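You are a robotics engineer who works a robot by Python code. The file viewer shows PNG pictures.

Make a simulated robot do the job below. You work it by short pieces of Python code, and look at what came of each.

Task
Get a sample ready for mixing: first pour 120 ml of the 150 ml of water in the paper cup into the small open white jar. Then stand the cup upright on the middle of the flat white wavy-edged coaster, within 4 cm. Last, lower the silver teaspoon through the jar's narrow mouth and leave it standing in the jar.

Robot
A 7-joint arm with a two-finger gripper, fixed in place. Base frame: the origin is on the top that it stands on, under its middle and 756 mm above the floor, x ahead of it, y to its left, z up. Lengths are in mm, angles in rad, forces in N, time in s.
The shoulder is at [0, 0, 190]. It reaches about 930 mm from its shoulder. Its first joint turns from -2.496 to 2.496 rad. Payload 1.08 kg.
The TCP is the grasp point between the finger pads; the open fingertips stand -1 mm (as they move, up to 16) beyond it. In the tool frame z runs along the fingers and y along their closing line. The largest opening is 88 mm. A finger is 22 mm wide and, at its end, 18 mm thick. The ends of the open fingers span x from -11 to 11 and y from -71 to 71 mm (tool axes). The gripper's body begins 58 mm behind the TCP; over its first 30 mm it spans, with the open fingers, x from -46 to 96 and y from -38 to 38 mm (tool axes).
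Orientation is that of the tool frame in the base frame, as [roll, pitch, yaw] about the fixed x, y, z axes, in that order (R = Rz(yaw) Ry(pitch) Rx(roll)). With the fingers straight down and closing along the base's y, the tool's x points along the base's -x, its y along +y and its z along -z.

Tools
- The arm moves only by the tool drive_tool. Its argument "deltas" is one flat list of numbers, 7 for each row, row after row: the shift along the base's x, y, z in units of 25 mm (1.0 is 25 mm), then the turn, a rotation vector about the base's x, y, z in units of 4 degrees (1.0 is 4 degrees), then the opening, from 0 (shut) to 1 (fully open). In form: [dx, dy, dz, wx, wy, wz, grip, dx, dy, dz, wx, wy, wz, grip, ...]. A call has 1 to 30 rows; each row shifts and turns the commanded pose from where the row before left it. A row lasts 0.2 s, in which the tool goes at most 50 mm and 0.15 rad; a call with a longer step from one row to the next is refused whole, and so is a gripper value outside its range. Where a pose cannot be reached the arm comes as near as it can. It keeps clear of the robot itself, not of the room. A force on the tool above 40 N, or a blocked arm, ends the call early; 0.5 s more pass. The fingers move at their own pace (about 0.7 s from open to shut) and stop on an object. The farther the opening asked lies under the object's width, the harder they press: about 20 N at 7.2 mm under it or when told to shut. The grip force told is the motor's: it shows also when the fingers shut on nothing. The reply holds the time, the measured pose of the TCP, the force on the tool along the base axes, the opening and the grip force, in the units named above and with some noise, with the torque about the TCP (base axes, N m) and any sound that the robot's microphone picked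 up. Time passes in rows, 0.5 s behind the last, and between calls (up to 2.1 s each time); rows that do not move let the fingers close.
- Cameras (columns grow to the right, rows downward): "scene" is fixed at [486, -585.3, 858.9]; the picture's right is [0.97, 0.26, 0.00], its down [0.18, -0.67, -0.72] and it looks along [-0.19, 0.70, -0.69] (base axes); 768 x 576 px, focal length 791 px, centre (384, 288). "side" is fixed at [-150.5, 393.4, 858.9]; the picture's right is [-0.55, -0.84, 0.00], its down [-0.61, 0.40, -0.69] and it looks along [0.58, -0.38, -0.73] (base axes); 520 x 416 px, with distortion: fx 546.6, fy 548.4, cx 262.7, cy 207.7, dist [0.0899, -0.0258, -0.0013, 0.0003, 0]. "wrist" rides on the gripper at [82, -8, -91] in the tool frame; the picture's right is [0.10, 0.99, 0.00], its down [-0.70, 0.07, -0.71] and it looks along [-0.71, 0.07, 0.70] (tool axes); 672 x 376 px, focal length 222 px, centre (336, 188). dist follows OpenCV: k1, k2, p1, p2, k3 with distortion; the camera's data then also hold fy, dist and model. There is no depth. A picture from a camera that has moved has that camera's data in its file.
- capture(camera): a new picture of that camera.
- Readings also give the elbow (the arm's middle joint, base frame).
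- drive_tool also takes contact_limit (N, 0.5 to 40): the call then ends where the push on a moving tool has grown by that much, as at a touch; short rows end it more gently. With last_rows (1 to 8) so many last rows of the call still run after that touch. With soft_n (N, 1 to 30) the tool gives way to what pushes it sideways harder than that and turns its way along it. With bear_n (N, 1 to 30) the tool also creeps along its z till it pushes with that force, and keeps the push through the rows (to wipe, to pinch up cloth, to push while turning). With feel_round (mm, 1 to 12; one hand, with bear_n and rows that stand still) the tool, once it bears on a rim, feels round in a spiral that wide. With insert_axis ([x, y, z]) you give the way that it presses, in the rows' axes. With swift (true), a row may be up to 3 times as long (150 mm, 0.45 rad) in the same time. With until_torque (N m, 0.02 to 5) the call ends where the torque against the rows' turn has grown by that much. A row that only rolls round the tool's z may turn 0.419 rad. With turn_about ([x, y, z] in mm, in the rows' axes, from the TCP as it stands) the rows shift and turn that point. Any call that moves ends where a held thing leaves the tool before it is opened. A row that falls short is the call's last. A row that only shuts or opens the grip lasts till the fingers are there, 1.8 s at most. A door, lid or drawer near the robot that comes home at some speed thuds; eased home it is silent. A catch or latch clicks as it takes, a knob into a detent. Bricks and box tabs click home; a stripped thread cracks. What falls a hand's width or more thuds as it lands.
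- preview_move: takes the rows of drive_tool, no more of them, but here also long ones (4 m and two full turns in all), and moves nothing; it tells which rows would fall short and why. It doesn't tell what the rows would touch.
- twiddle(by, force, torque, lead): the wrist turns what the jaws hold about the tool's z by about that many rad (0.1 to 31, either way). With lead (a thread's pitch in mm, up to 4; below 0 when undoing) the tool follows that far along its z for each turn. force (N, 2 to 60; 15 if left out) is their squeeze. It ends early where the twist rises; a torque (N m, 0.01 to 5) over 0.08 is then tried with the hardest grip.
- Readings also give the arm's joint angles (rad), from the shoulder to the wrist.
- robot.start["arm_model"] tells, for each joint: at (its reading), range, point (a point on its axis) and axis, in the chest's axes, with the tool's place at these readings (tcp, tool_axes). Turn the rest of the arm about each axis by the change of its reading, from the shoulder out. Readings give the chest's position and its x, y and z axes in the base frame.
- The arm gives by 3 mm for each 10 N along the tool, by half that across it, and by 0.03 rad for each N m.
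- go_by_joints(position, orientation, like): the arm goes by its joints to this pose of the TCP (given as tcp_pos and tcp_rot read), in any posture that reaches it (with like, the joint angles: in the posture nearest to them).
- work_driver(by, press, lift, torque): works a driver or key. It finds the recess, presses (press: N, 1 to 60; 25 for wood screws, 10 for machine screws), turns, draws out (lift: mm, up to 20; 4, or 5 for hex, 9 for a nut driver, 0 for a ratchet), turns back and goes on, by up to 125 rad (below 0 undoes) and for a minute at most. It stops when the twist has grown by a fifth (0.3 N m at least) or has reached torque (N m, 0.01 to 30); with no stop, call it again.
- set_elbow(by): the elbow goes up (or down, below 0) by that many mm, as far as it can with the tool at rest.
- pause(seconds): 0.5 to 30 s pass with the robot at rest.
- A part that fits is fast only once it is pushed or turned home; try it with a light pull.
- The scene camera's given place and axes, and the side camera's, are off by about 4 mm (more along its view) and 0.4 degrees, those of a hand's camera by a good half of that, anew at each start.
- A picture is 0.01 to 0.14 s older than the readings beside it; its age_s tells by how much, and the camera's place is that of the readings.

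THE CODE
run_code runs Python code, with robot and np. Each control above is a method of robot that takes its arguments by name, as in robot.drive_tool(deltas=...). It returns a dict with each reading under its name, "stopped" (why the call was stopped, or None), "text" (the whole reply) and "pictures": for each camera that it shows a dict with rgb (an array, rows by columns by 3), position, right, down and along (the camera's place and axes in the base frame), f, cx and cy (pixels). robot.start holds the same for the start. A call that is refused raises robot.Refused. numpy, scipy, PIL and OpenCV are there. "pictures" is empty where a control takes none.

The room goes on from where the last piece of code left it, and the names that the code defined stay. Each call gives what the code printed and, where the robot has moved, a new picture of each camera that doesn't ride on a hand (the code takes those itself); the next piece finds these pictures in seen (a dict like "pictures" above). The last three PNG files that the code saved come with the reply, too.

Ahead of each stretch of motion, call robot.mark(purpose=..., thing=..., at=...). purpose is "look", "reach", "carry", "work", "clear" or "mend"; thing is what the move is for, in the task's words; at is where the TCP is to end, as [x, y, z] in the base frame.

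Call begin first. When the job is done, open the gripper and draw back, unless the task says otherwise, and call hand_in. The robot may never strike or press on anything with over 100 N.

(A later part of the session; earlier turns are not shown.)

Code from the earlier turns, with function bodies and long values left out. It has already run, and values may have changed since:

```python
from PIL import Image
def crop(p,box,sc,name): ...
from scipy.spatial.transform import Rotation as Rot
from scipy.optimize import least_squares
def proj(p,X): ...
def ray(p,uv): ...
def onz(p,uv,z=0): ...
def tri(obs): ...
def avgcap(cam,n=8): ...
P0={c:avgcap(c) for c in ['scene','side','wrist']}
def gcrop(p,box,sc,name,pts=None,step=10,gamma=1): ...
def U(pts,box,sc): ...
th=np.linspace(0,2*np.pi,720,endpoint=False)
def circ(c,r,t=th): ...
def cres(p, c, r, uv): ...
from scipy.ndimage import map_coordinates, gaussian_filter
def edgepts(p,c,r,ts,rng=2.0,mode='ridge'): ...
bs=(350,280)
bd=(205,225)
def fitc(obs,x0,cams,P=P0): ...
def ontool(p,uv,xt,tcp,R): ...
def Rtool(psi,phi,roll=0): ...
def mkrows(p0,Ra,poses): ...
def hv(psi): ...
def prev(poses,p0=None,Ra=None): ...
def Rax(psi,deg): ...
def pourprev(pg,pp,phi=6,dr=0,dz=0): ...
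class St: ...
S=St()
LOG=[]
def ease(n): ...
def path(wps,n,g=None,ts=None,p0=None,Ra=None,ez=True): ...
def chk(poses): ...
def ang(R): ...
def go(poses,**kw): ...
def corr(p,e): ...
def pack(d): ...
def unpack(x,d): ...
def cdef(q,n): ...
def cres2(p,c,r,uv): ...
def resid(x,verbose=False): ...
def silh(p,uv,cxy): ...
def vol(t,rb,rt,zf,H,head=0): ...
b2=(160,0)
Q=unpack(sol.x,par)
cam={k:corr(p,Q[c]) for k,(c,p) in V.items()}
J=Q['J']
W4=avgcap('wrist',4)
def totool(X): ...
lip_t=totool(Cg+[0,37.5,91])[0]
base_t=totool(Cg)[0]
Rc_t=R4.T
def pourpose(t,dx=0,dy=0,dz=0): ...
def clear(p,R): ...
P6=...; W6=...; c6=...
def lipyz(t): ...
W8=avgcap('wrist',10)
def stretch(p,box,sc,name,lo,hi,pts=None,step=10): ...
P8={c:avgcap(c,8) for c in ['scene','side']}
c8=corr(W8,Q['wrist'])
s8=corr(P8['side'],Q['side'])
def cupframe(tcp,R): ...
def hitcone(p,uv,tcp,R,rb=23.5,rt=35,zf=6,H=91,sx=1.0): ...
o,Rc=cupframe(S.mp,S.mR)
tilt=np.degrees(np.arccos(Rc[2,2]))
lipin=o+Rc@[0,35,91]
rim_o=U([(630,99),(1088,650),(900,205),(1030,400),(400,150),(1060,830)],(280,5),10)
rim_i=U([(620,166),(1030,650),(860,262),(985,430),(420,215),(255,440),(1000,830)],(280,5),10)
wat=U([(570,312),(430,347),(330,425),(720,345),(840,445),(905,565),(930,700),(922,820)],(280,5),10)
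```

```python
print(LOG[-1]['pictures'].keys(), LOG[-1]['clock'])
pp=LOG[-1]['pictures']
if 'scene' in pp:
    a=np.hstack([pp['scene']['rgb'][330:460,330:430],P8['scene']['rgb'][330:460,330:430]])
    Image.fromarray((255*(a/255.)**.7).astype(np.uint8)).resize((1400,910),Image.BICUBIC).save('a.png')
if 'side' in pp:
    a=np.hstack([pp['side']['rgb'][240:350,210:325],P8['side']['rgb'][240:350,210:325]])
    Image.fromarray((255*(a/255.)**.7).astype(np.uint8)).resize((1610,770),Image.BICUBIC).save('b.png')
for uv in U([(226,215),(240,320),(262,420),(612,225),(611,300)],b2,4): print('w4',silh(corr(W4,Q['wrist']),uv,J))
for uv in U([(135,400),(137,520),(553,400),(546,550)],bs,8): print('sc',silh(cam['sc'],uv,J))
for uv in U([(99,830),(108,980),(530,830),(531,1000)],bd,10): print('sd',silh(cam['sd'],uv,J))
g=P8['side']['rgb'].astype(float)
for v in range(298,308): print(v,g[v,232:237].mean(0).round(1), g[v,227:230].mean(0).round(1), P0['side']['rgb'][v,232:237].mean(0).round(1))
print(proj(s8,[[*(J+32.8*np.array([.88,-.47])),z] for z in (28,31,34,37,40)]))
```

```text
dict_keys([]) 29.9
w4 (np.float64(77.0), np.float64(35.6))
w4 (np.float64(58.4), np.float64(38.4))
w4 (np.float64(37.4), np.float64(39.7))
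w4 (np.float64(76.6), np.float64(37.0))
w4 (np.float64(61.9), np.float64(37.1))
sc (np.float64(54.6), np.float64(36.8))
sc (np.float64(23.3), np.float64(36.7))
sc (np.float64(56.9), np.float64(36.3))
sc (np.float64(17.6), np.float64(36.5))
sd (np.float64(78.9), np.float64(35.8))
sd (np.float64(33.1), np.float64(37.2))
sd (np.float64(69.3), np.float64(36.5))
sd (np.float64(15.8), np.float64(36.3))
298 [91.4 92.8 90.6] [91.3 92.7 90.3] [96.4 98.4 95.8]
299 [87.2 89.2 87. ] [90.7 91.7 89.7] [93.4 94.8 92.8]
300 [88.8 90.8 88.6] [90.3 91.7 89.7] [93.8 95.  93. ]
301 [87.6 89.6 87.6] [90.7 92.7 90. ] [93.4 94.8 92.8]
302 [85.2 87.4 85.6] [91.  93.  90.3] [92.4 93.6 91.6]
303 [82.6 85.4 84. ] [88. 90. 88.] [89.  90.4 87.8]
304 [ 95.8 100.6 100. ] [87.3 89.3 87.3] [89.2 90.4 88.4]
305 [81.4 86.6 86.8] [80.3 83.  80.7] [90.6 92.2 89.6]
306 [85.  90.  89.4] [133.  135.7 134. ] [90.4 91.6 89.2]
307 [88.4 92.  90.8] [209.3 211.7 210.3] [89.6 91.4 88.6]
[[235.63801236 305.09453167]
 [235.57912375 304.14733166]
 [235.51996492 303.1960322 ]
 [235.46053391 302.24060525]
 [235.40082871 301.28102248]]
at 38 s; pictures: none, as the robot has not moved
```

```python
def chroma(p,box,sc,name,pts=None):
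    a=p['rgb'].astype(float); c=(a[...,2]-a[...,0])/(a.mean(2)+1); c=gaussian_filter(c,0.8)
    sub=c[box[1]:box[3],box[0]:box[2]]; 
    lo,hi=-0.13,0.0
    q=dict(p); q['rgb']=np.repeat(np.clip((c-lo)/(hi-lo)*255,0,255).astype(np.uint8)[...,None],3,2); gcrop(q,box,sc,name,pts=pts)
def waterline(tcp,R,h,rb=23.5,rt=35,zf=6,H=91,sx=.96):
    o,Rc=cupframe(tcp,R); zl=(o+Rc@[0,rt,H])[2]+h; k=(rt-rb)/(H-zf); out=[]
    for a in th[::8]:
        u=np.array([sx*np.cos(a),np.sin(a),0]); A=o+Rc@(u*rb+[0,0,zf]); B=Rc@(u*k+[0,0,1]); s_=(zl-A[2])/B[2]
        if 0<=s_<=H-zf: out.append(A+s_*B)
    return np.array(out)
from scipy.optimize import brentq
o,Rc=cupframe(W6['tcp'],W6['R']); t6=np.degrees(np.arccos(Rc[2,2])); h6=brentq(lambda h:vol(t6,23.5,35,6,91,h)-150,-20,5); print(t6,h6)
chroma(W6,(250,75,430,200),7,'a.png',proj(c6,waterline(W6['tcp'],W6['R'],h6)))
stretch(P6['side'],(232,238,292,295),16,'b.png',70,210,proj(corr(P6['side'],Q['side']),waterline(W6['tcp'],W6['R'],h6)))
chroma(W8,(250,75,430,200),7,'c.png',np.vstack([proj(c8,waterline(W8['tcp'],W8['R'],h)) for h in (0,-3)]))
```

```text
28.02387692483621 -4.545328087785852
at 38 s; pictures: a.png, b.png, c.png
```

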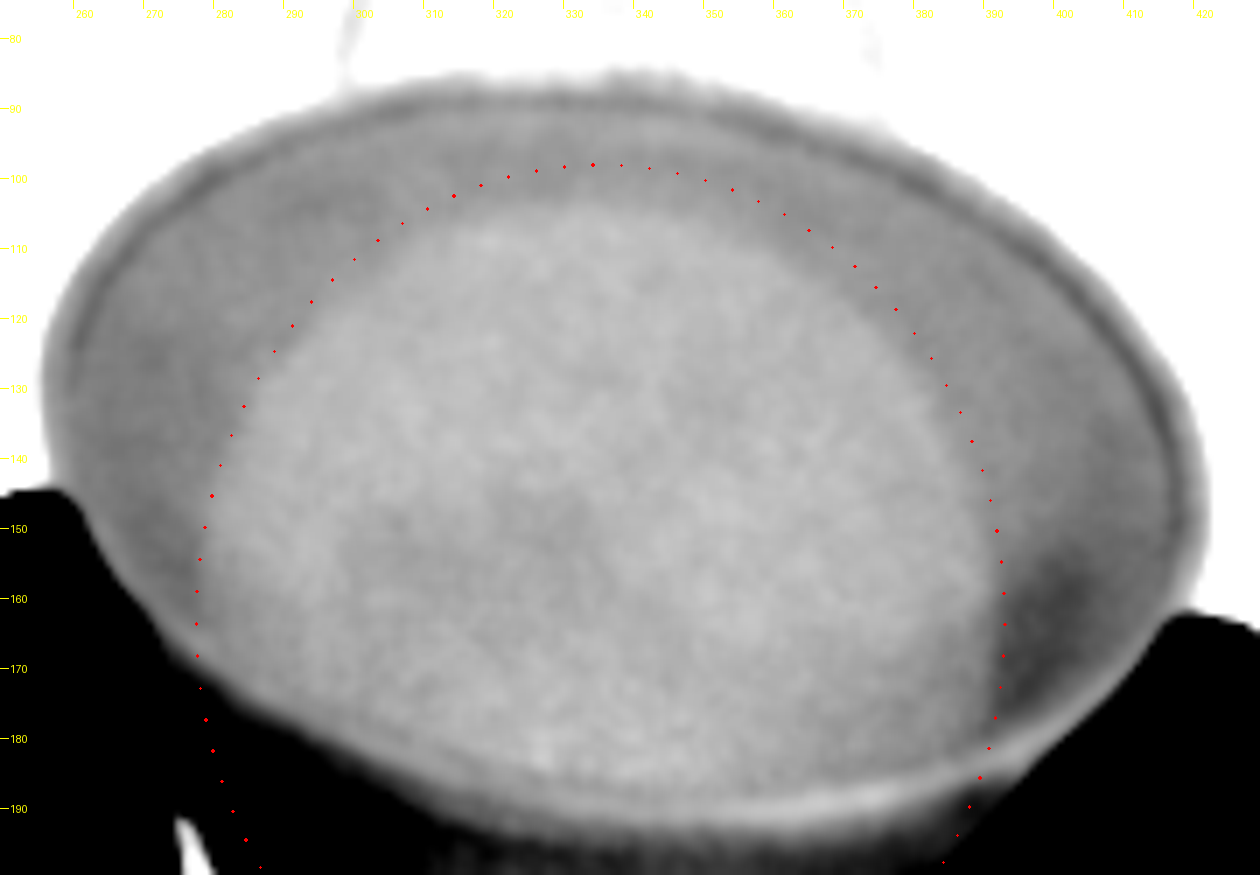

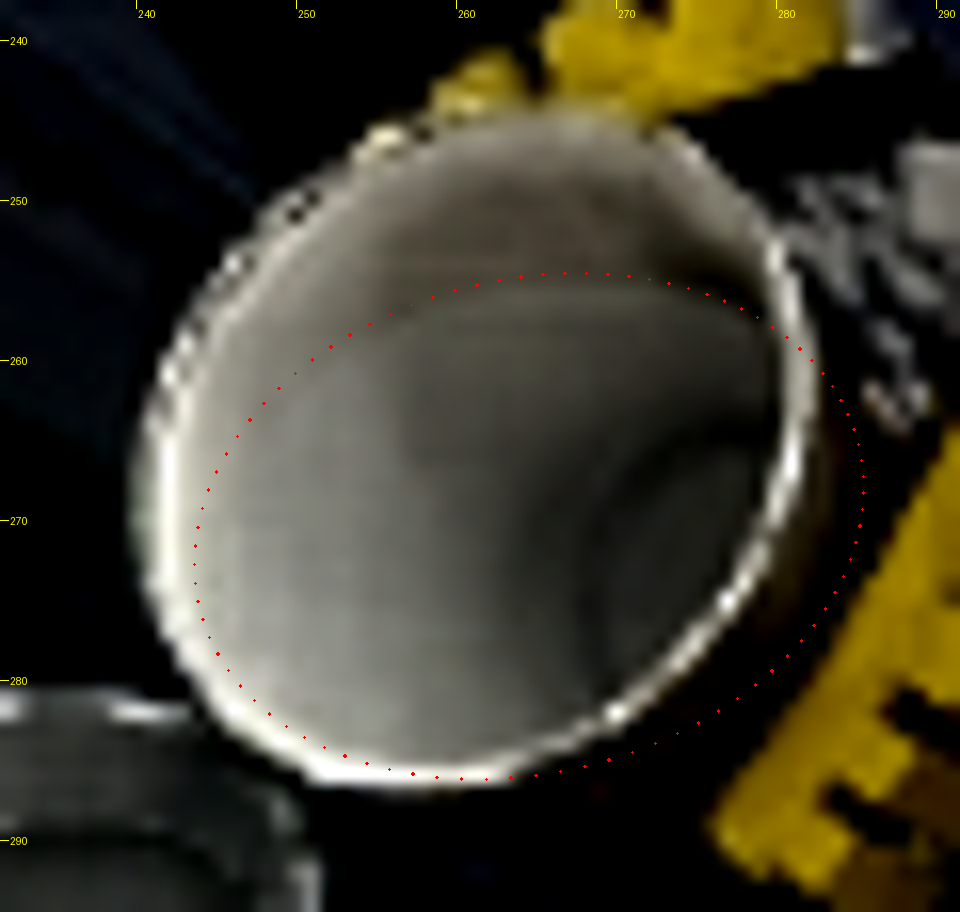

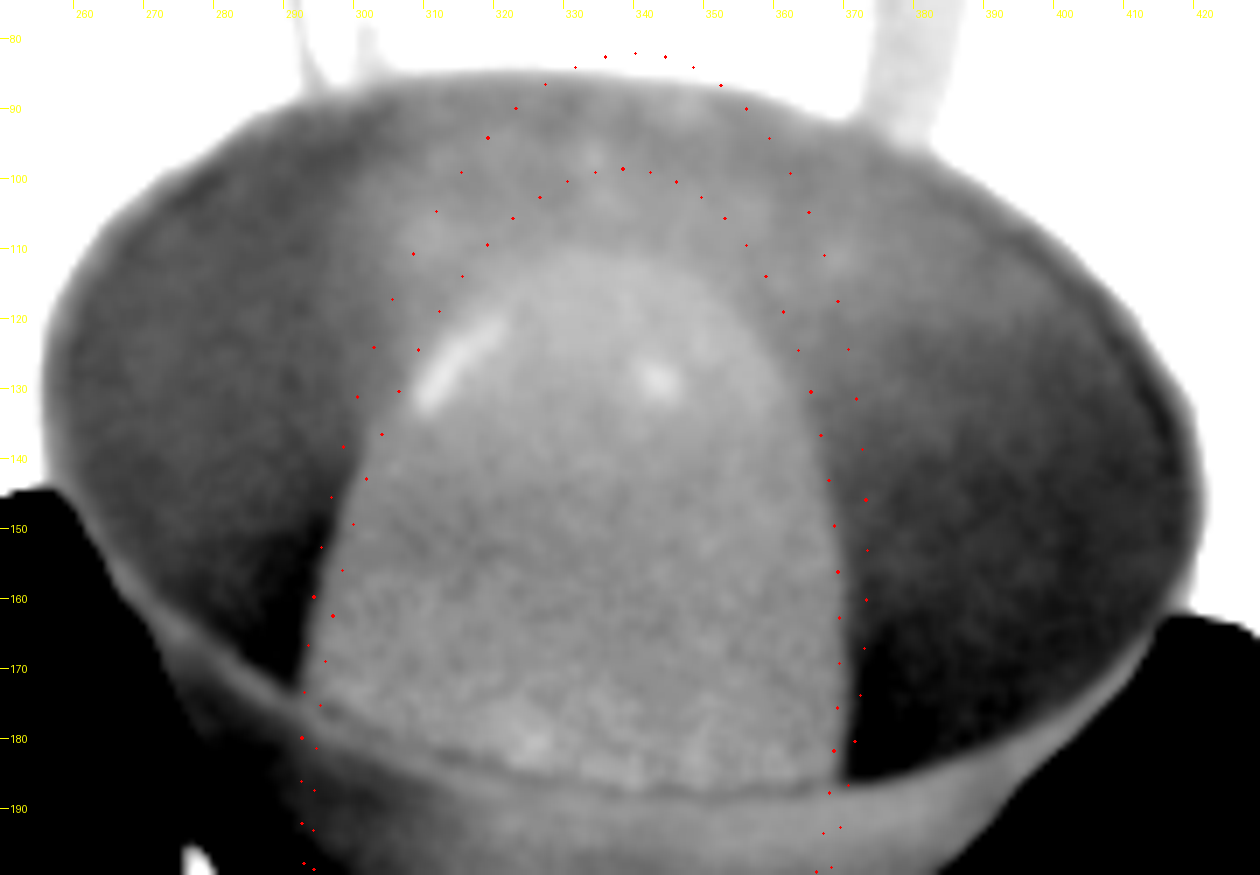

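```python
def pp2(t,y,z,dx=-0.6):
    R=Rtool(90,5+t); return np.array([J[0]+dx,y,z])-R@lip_t,R
y0,z0=lipyz(63)
ps=[]
for u in ease(7): ps.append((*pp2(63-0.6*np.sin(np.pi*u),y0+(150-y0)*u,z0+(128.5-z0)*min(1,1.25*u)),S.g))
for u in ease(8): ps.append((*pp2(63+5.4*u,150,128.5-3.3*u),S.g))
print([float(round(clear(p,R),1)) for p,R,g in ps])
if chk(ps):
    robot.mark(purpose='work',thing='paper cup',at=ps[-1][0].tolist())
    go(ps)
    Wa=robot.capture(camera='wrist')['pictures']['wrist']; gcrop(Wa,(220,20,460,220),5,'b.png',step=20)
    r=robot.pause(seconds=3); print(r['text'])
    S.mp=np.array(r['tcp_pos']); S.mR=Rot.from_euler('xyz',r['tcp_rot']).as_matrix(); print(ang(S.mR))
    Wb=robot.capture(camera='wrist')['pictures']['wrist']; gcrop(Wb,(220,20,460,220),5,'a.png',step=20)
    Pb=robot.capture(camera='scene')['pictures']['scene']; gcrop(Pb,(320,300,460,470),7,'c.png',gamma=.7)
```

```text
[6.5, 6.7, 7.1, 7.5, 8.1, 7.7, 7.5, 7.5, 7.6, 7.7, 7.7, 7.7, 7.8, 7.8, 7.8]
rows 15 max mm 2.8 max deg 1.0
every row is in reach
clock: 41.6
tcp_pos: [305.1, 102.3, 148.0]
tcp_rot: [3.141, -0.294, 1.571]
contact_force: [0.1, -0.7, -0.9]
ft_torque: [0.01, -0.02, 0.03]
finger_gap: 60.5
gripper_force: 6.7
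joint angles: [-0.103, 0.152, -0.066, 0.583, 0.965, 0.168, 0.843]
elbow: [246.3, 43.0, 527.8]
joints allow a turn about the tool's z of: [2.269, -5.411]
chest position: [0.9, 0.2, 274.6]
chest axes: [[1.0, 0.0, 0.0], [0.0, 1.0, 0.0], [0.0, 0.0, 1.0]]
err mm [ 0.3 -1.1  0.6] err deg [ 0.24 -0.03  0.  ] psi/phi/roll [9.000e+01 7.316e+01 3.000e-02]
clock: 45.2
tcp_pos: [305.2, 102.1, 148.0]
tcp_rot: [3.141, -0.294, 1.571]
contact_force: [0.3, -0.4, 0.1]
mean force: [-0.08, 0.22, -0.56]
ft_torque: [0.0, -0.03, 0.0]
finger_gap: 60.5
gripper_force: 6.6
joint angles: [-0.103, 0.152, -0.066, 0.583, 0.967, 0.168, 0.843]
elbow: [244.3, 46.2, 526.3]
chest position: [0.9, 0.2, 274.6]
chest axes: [[1.0, 0.0, 0.0], [0.0, 1.0, 0.0], [0.0, 0.0, 1.0]]
[9.000e+01 7.316e+01 3.000e-02]
at 46 s; pictures: scene, side, b.png, a.png, c.png
```

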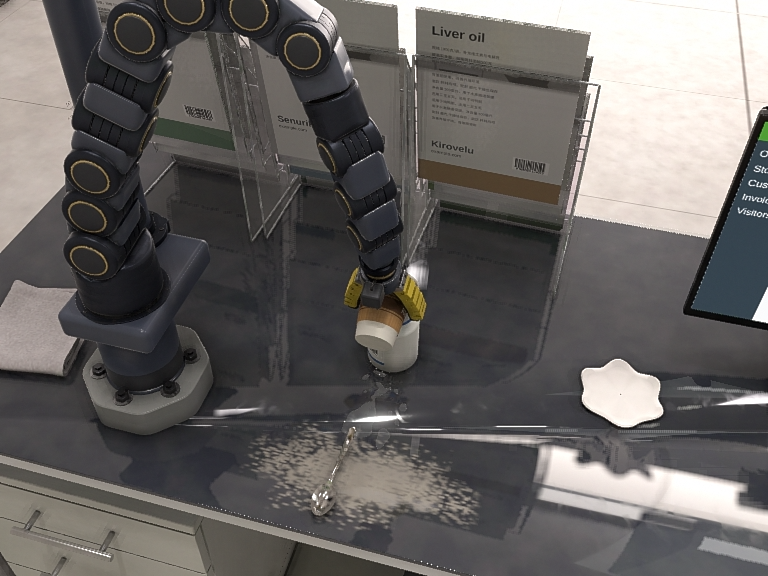

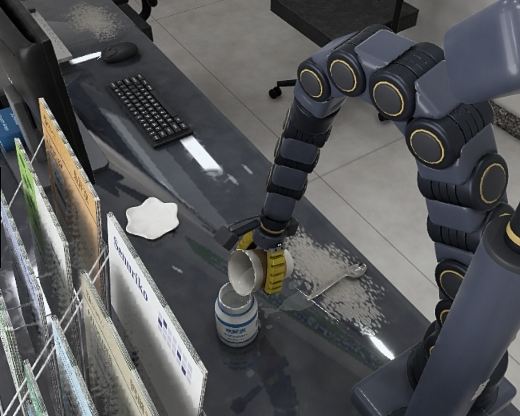

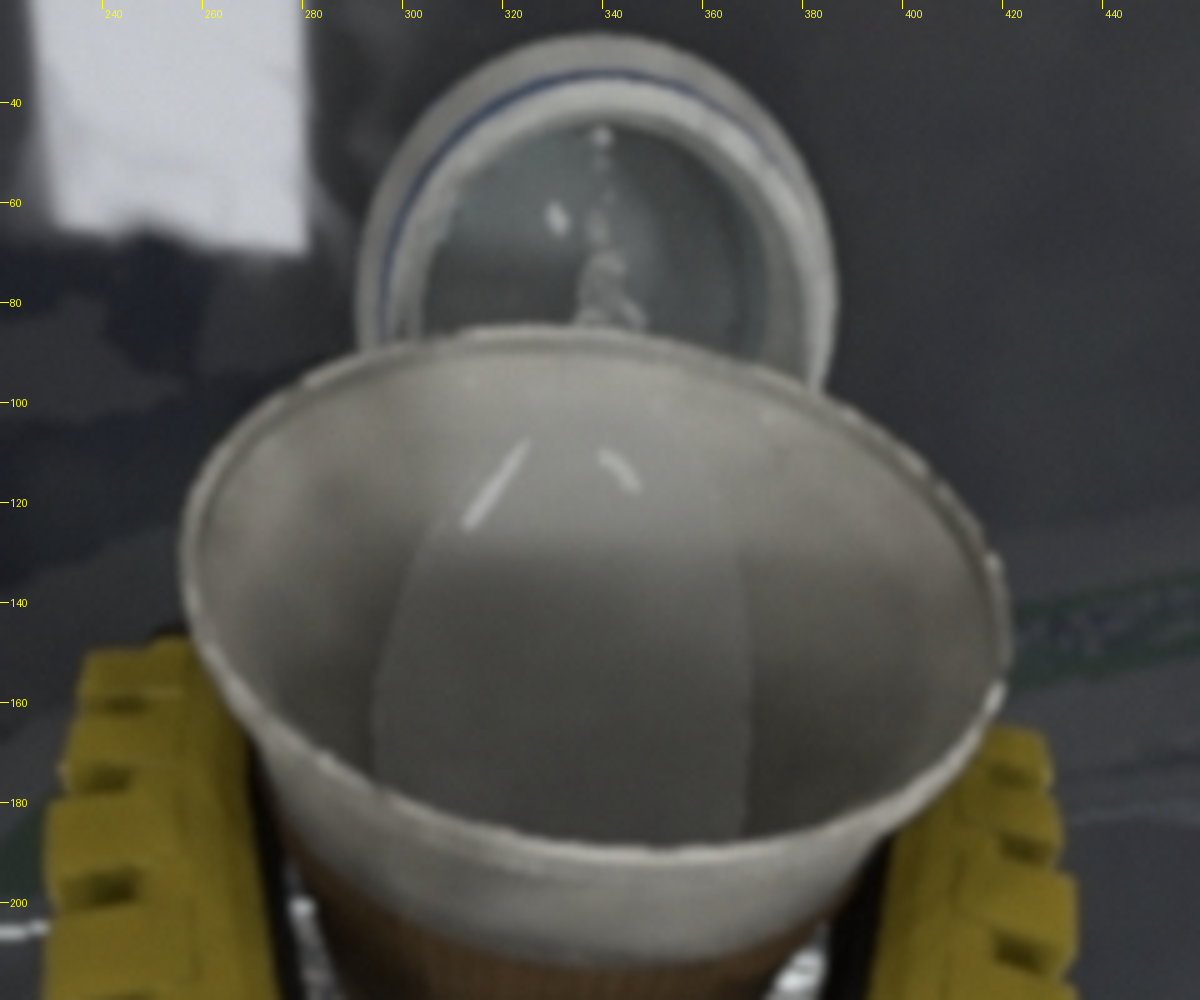

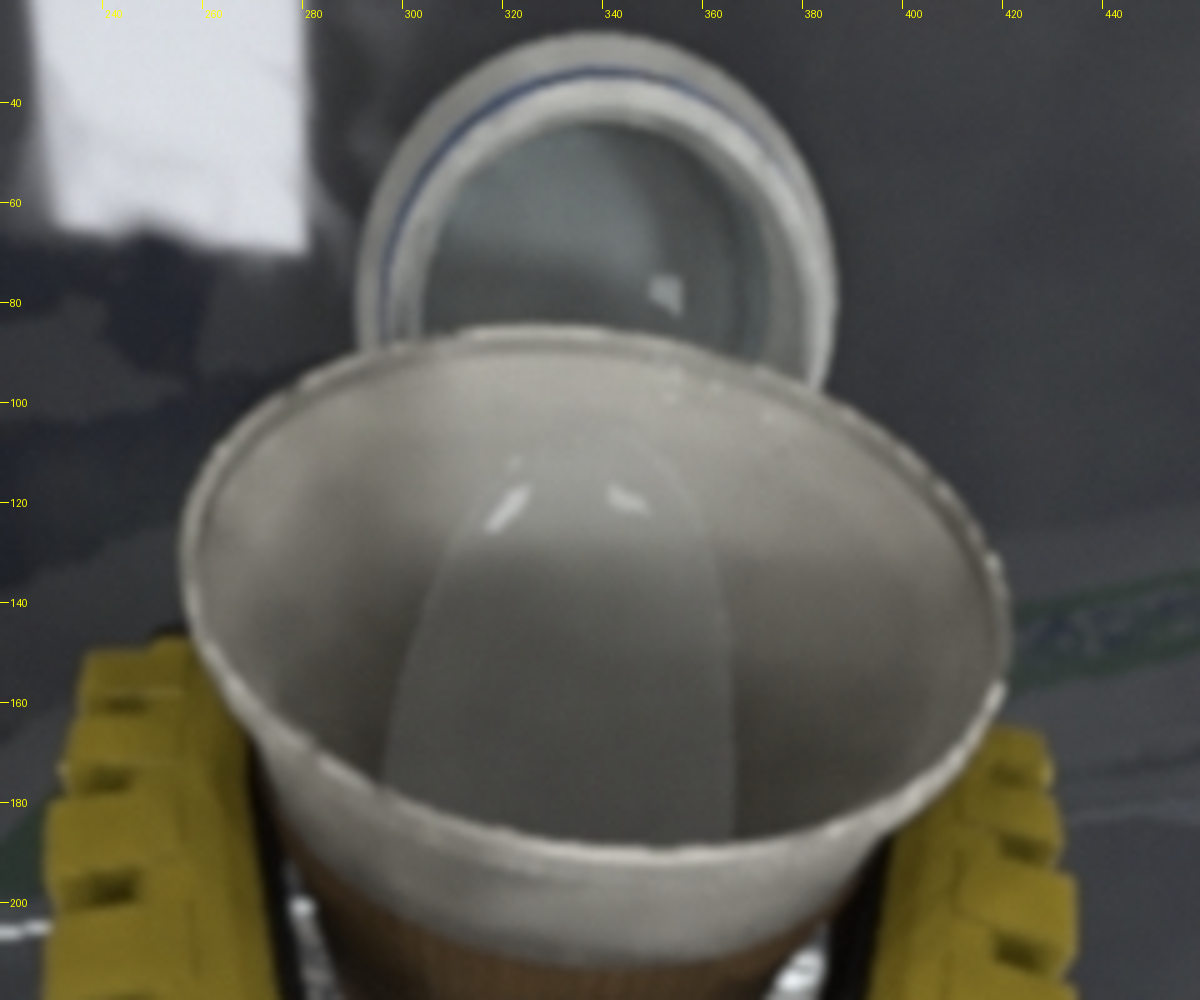

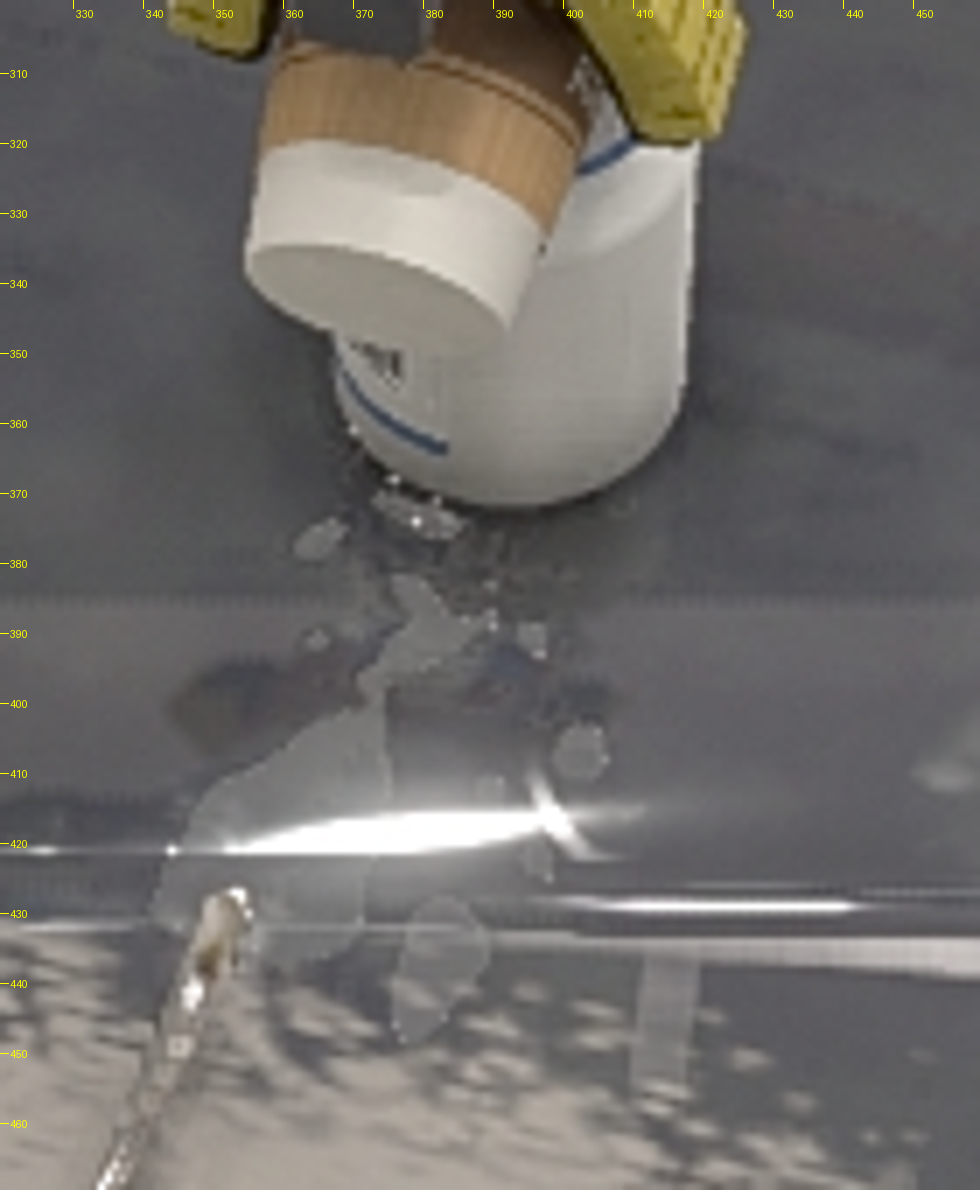

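```python
W9=avgcap('wrist',10); W9['tcp']=S.mp; W9['R']=S.mR
P9={c:avgcap(c,12) for c in ['side']}
c9=corr(W9,Q['wrist'])
stretch(W9,(280,15,400,105),10,'a.png',60,170,np.vstack([proj(c9,circ([307.5,144.8,109.4],25.1,th[::12])),proj(c9,circ([307.7,145.3,38],33.2,th[::12]))]))
chroma(W9,(250,75,430,200),7,'b.png',np.vstack([proj(c9,waterline(W9['tcp'],W9['R'],h)) for h in (0,-3)]))
stretch(P9['side'],(210,240,280,320),13,'c.png',50,200,np.vstack([proj(s8,waterline(W9['tcp'],W9['R'],h)) for h in (-3,)]))
g=P9['side']['rgb'].astype(float);g8=P8['side']['rgb'].astype(float)
for v in range(298,308): print(v,g[v,232:237].mean(0).round(1), g8[v,232:237].mean(0).round(1))
o,Rc=cupframe(S.mp,S.mR); t9=np.degrees(np.arccos(Rc[2,2])); print(t9,[vol(t9,23.5,35,6,91,h).round(1) for h in (0,-1,-2,-3)])
```

```text
298 [80. 82. 80.] [91.4 92.8 90.6]
299 [77.  78.6 76.6] [87.2 89.2 87. ]
300 [77.8 79.8 77.8] [88.8 90.8 88.6]
301 [76.2 78.4 76.8] [87.6 89.6 87.6]
302 [74.2 77.  76.2] [85.2 87.4 85.6]
303 [73.4 77.4 77. ] [82.6 85.4 84. ]
304 [77.8 83.2 82.8] [ 95.8 100.6 100. ]
305 [81.8 87.  86.8] [81.4 86.6 86.8]
306 [83.6 87.6 87.4] [85.  90.  89.4]
307 [82.2 84.8 84.2] [88.4 92.  90.8]
68.30097740421189 [np.float64(31.6), np.float64(27.9), np.float64(24.6), np.float64(21.5)]
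at 46 s; pictures: a.png, b.png, c.png
```

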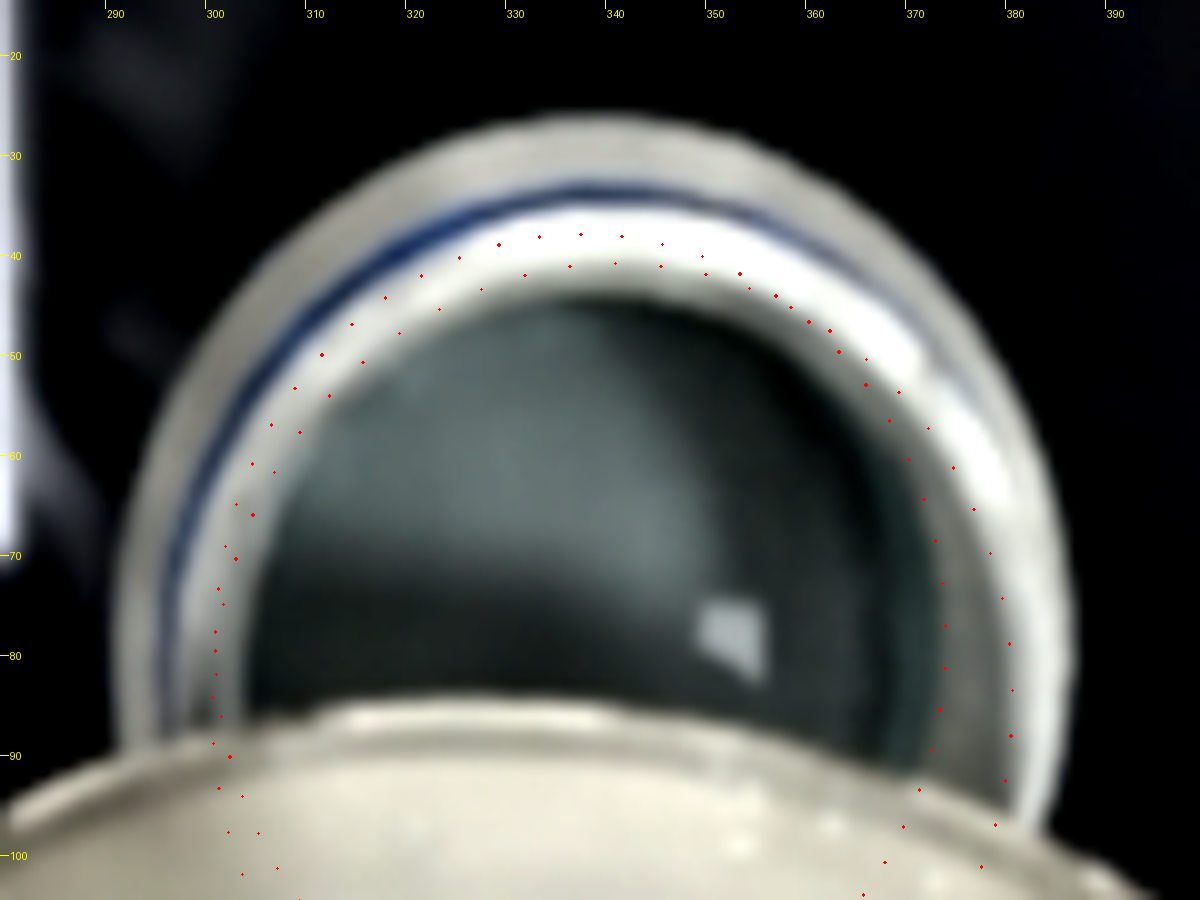

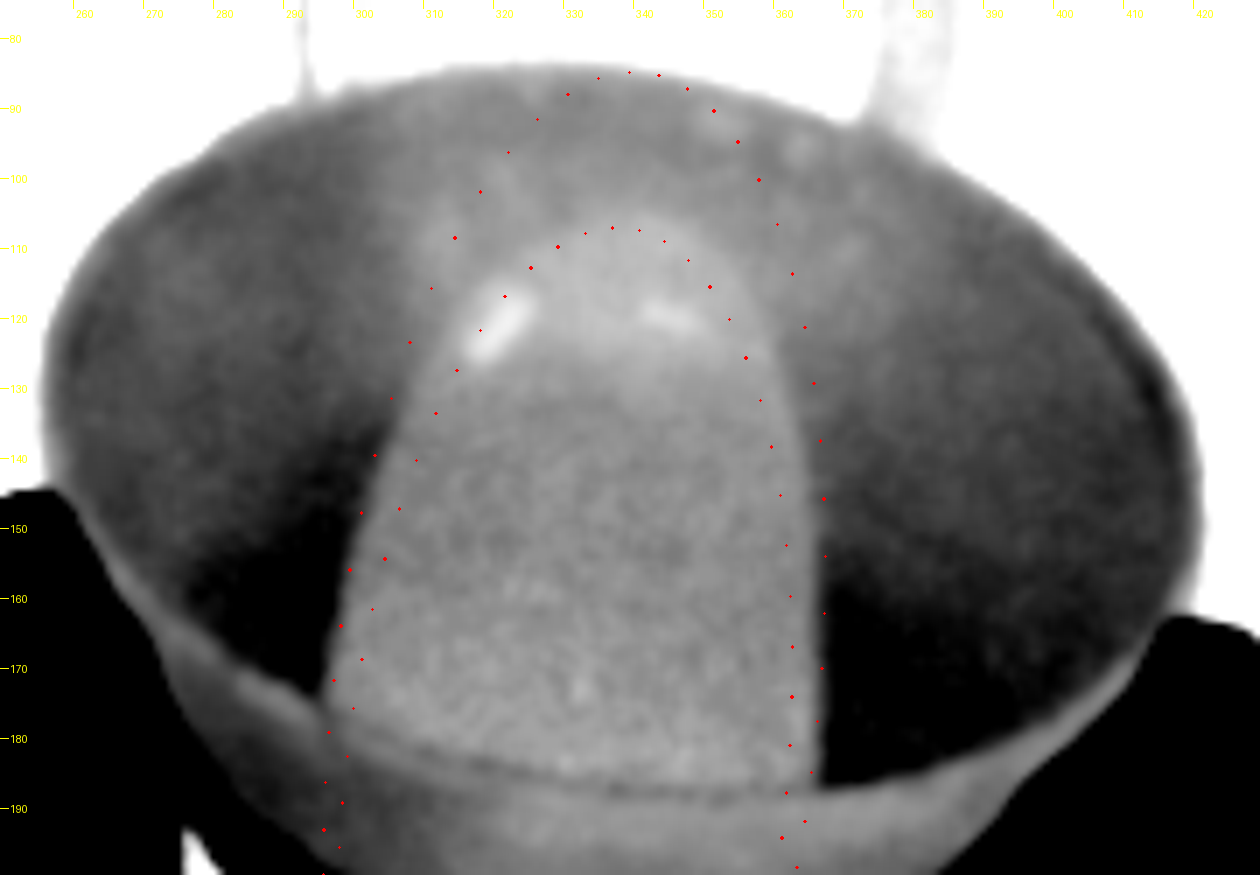

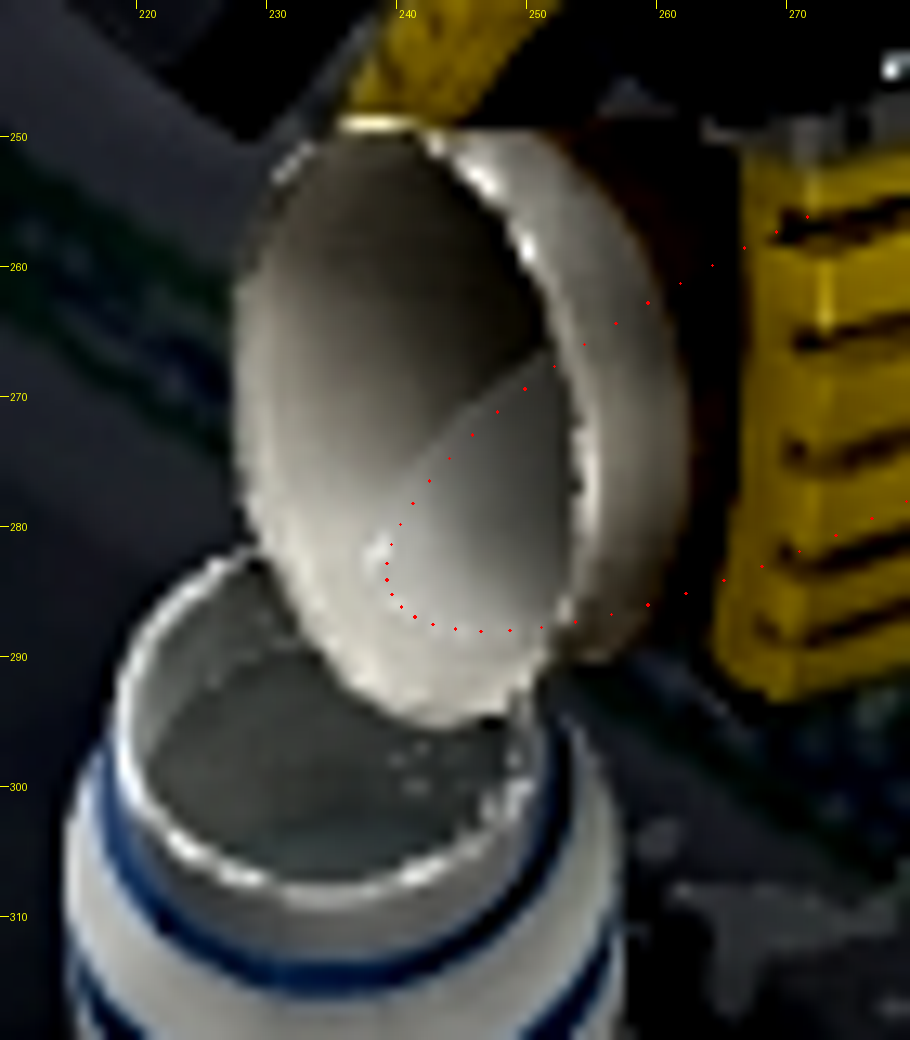

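```python
ps=[(*pp2(68.4+1.0*u,150,125.2-0.6*u),S.g) for u in ease(3)]
ps+=[ps[-1]]*12
robot.mark(purpose='work',thing='paper cup',at=ps[-1][0].tolist())
go(ps)
Wb=robot.capture(camera='wrist')['pictures']['wrist']; gcrop(Wb,(220,20,460,220),5,'a.png',step=20)
```

```text
clock: 49.1
tcp_pos: [304.6, 102.1, 149.3]
tcp_rot: [-3.135, -0.275, 1.568]
contact_force: [-0.8, -0.1, 0.2]
mean force: [0.0, 0.05, -0.48]
ft_torque: [-0.02, 0.03, -0.01]
finger_gap: 60.5
gripper_force: 7.1
joint angles: [-0.112, 0.15, -0.086, 0.581, 0.974, 0.173, 0.867]
elbow: [241.8, 54.3, 526.6]
joints allow a turn about the tool's z of: [2.269, -5.411]
chest position: [0.9, 0.2, 274.6]
chest axes: [[1.0, 0.0, 0.0], [0.0, 1.0, 0.0], [0.0, 0.0, 1.0]]
err mm [-0.2 -1.7  1.7] err deg [ 0.16  0.36 -0.06] psi/phi/roll [89.94 74.24 -0.36]
at 49 s; pictures: scene, side, a.png
```

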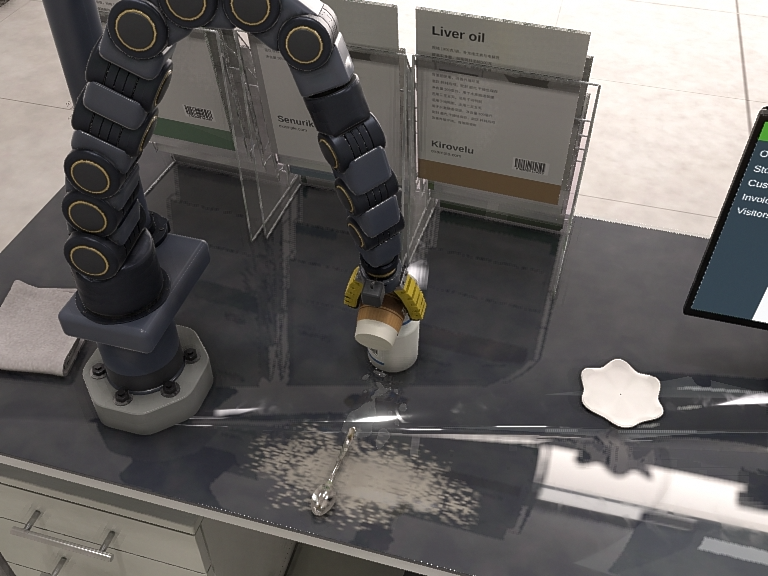

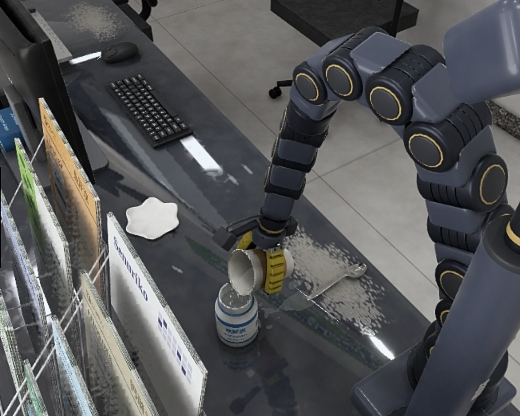

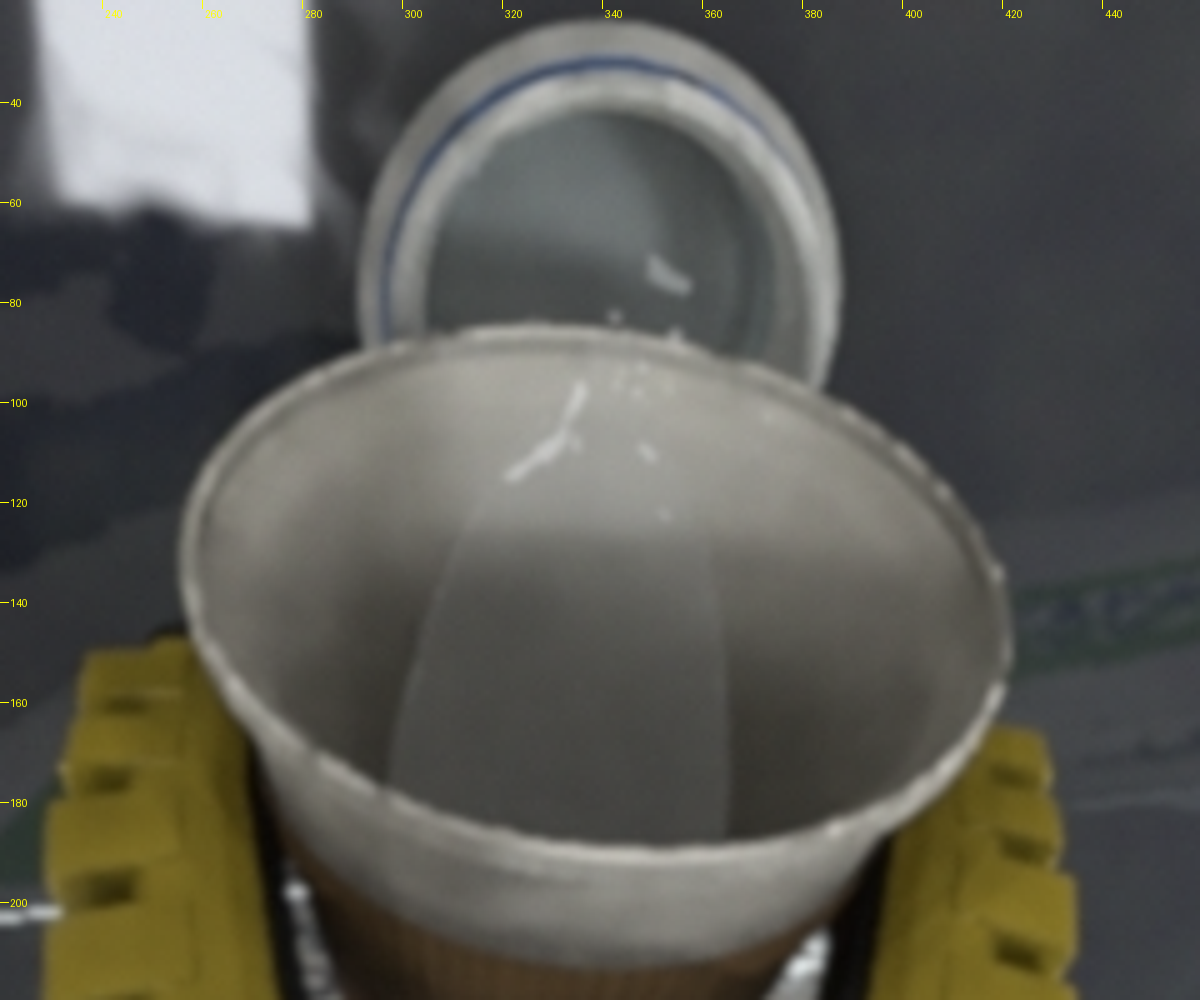

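```python
W10=avgcap('wrist',10); W10['tcp']=S.mp; W10['R']=S.mR
P10={c:avgcap(c,14) for c in ['side']}
c10=corr(W10,Q['wrist'])
chroma(W10,(250,75,430,200),7,'b.png',np.vstack([proj(c10,waterline(W10['tcp'],W10['R'],h)) for h in (0,-3)]))
stretch(P10['side'],(210,240,280,320),13,'c.png',50,200,np.vstack([proj(s8,waterline(W10['tcp'],W10['R'],h)) for h in (-3,)]))
for v in range(297,307): print(v,[ (lambda g:((g[v,231:238,2]-g[v,231:238,0]).mean()).round(1))(P['side']['rgb'].astype(float)) for P in (P8,P9,P10)])
o,Rc=cupframe(S.mp,S.mR); t9=np.degrees(np.arccos(Rc[2,2])); print(t9,[vol(t9,23.5,35,6,91,h).round(1) for h in (1,0,-1,-2,-3)])
gcrop(robot.capture(camera='scene')['pictures']['scene'],(320,300,460,470),7,'a.png',gamma=.7)
```

```text
297 [np.float64(-0.7), np.float64(0.0), np.float64(-0.1)]
298 [np.float64(-0.7), np.float64(0.1), np.float64(-0.3)]
299 [np.float64(-0.3), np.float64(-0.1), np.float64(-0.1)]
300 [np.float64(-0.3), np.float64(0.1), np.float64(0.0)]
301 [np.float64(-0.1), np.float64(0.6), np.float64(1.3)]
302 [np.float64(0.3), np.float64(2.0), np.float64(2.1)]
303 [np.float64(1.4), np.float64(3.7), np.float64(4.3)]
304 [np.float64(4.0), np.float64(4.9), np.float64(5.0)]
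305 [np.float64(5.1), np.float64(5.1), np.float64(5.0)]
306 [np.float64(4.4), np.float64(3.6), np.float64(3.6)]
69.39122332564398 [np.float64(31.7), np.float64(28.0), np.float64(24.5), np.float64(21.3), np.float64(18.4)]
at 53 s; pictures: b.png, c.png, a.png
```

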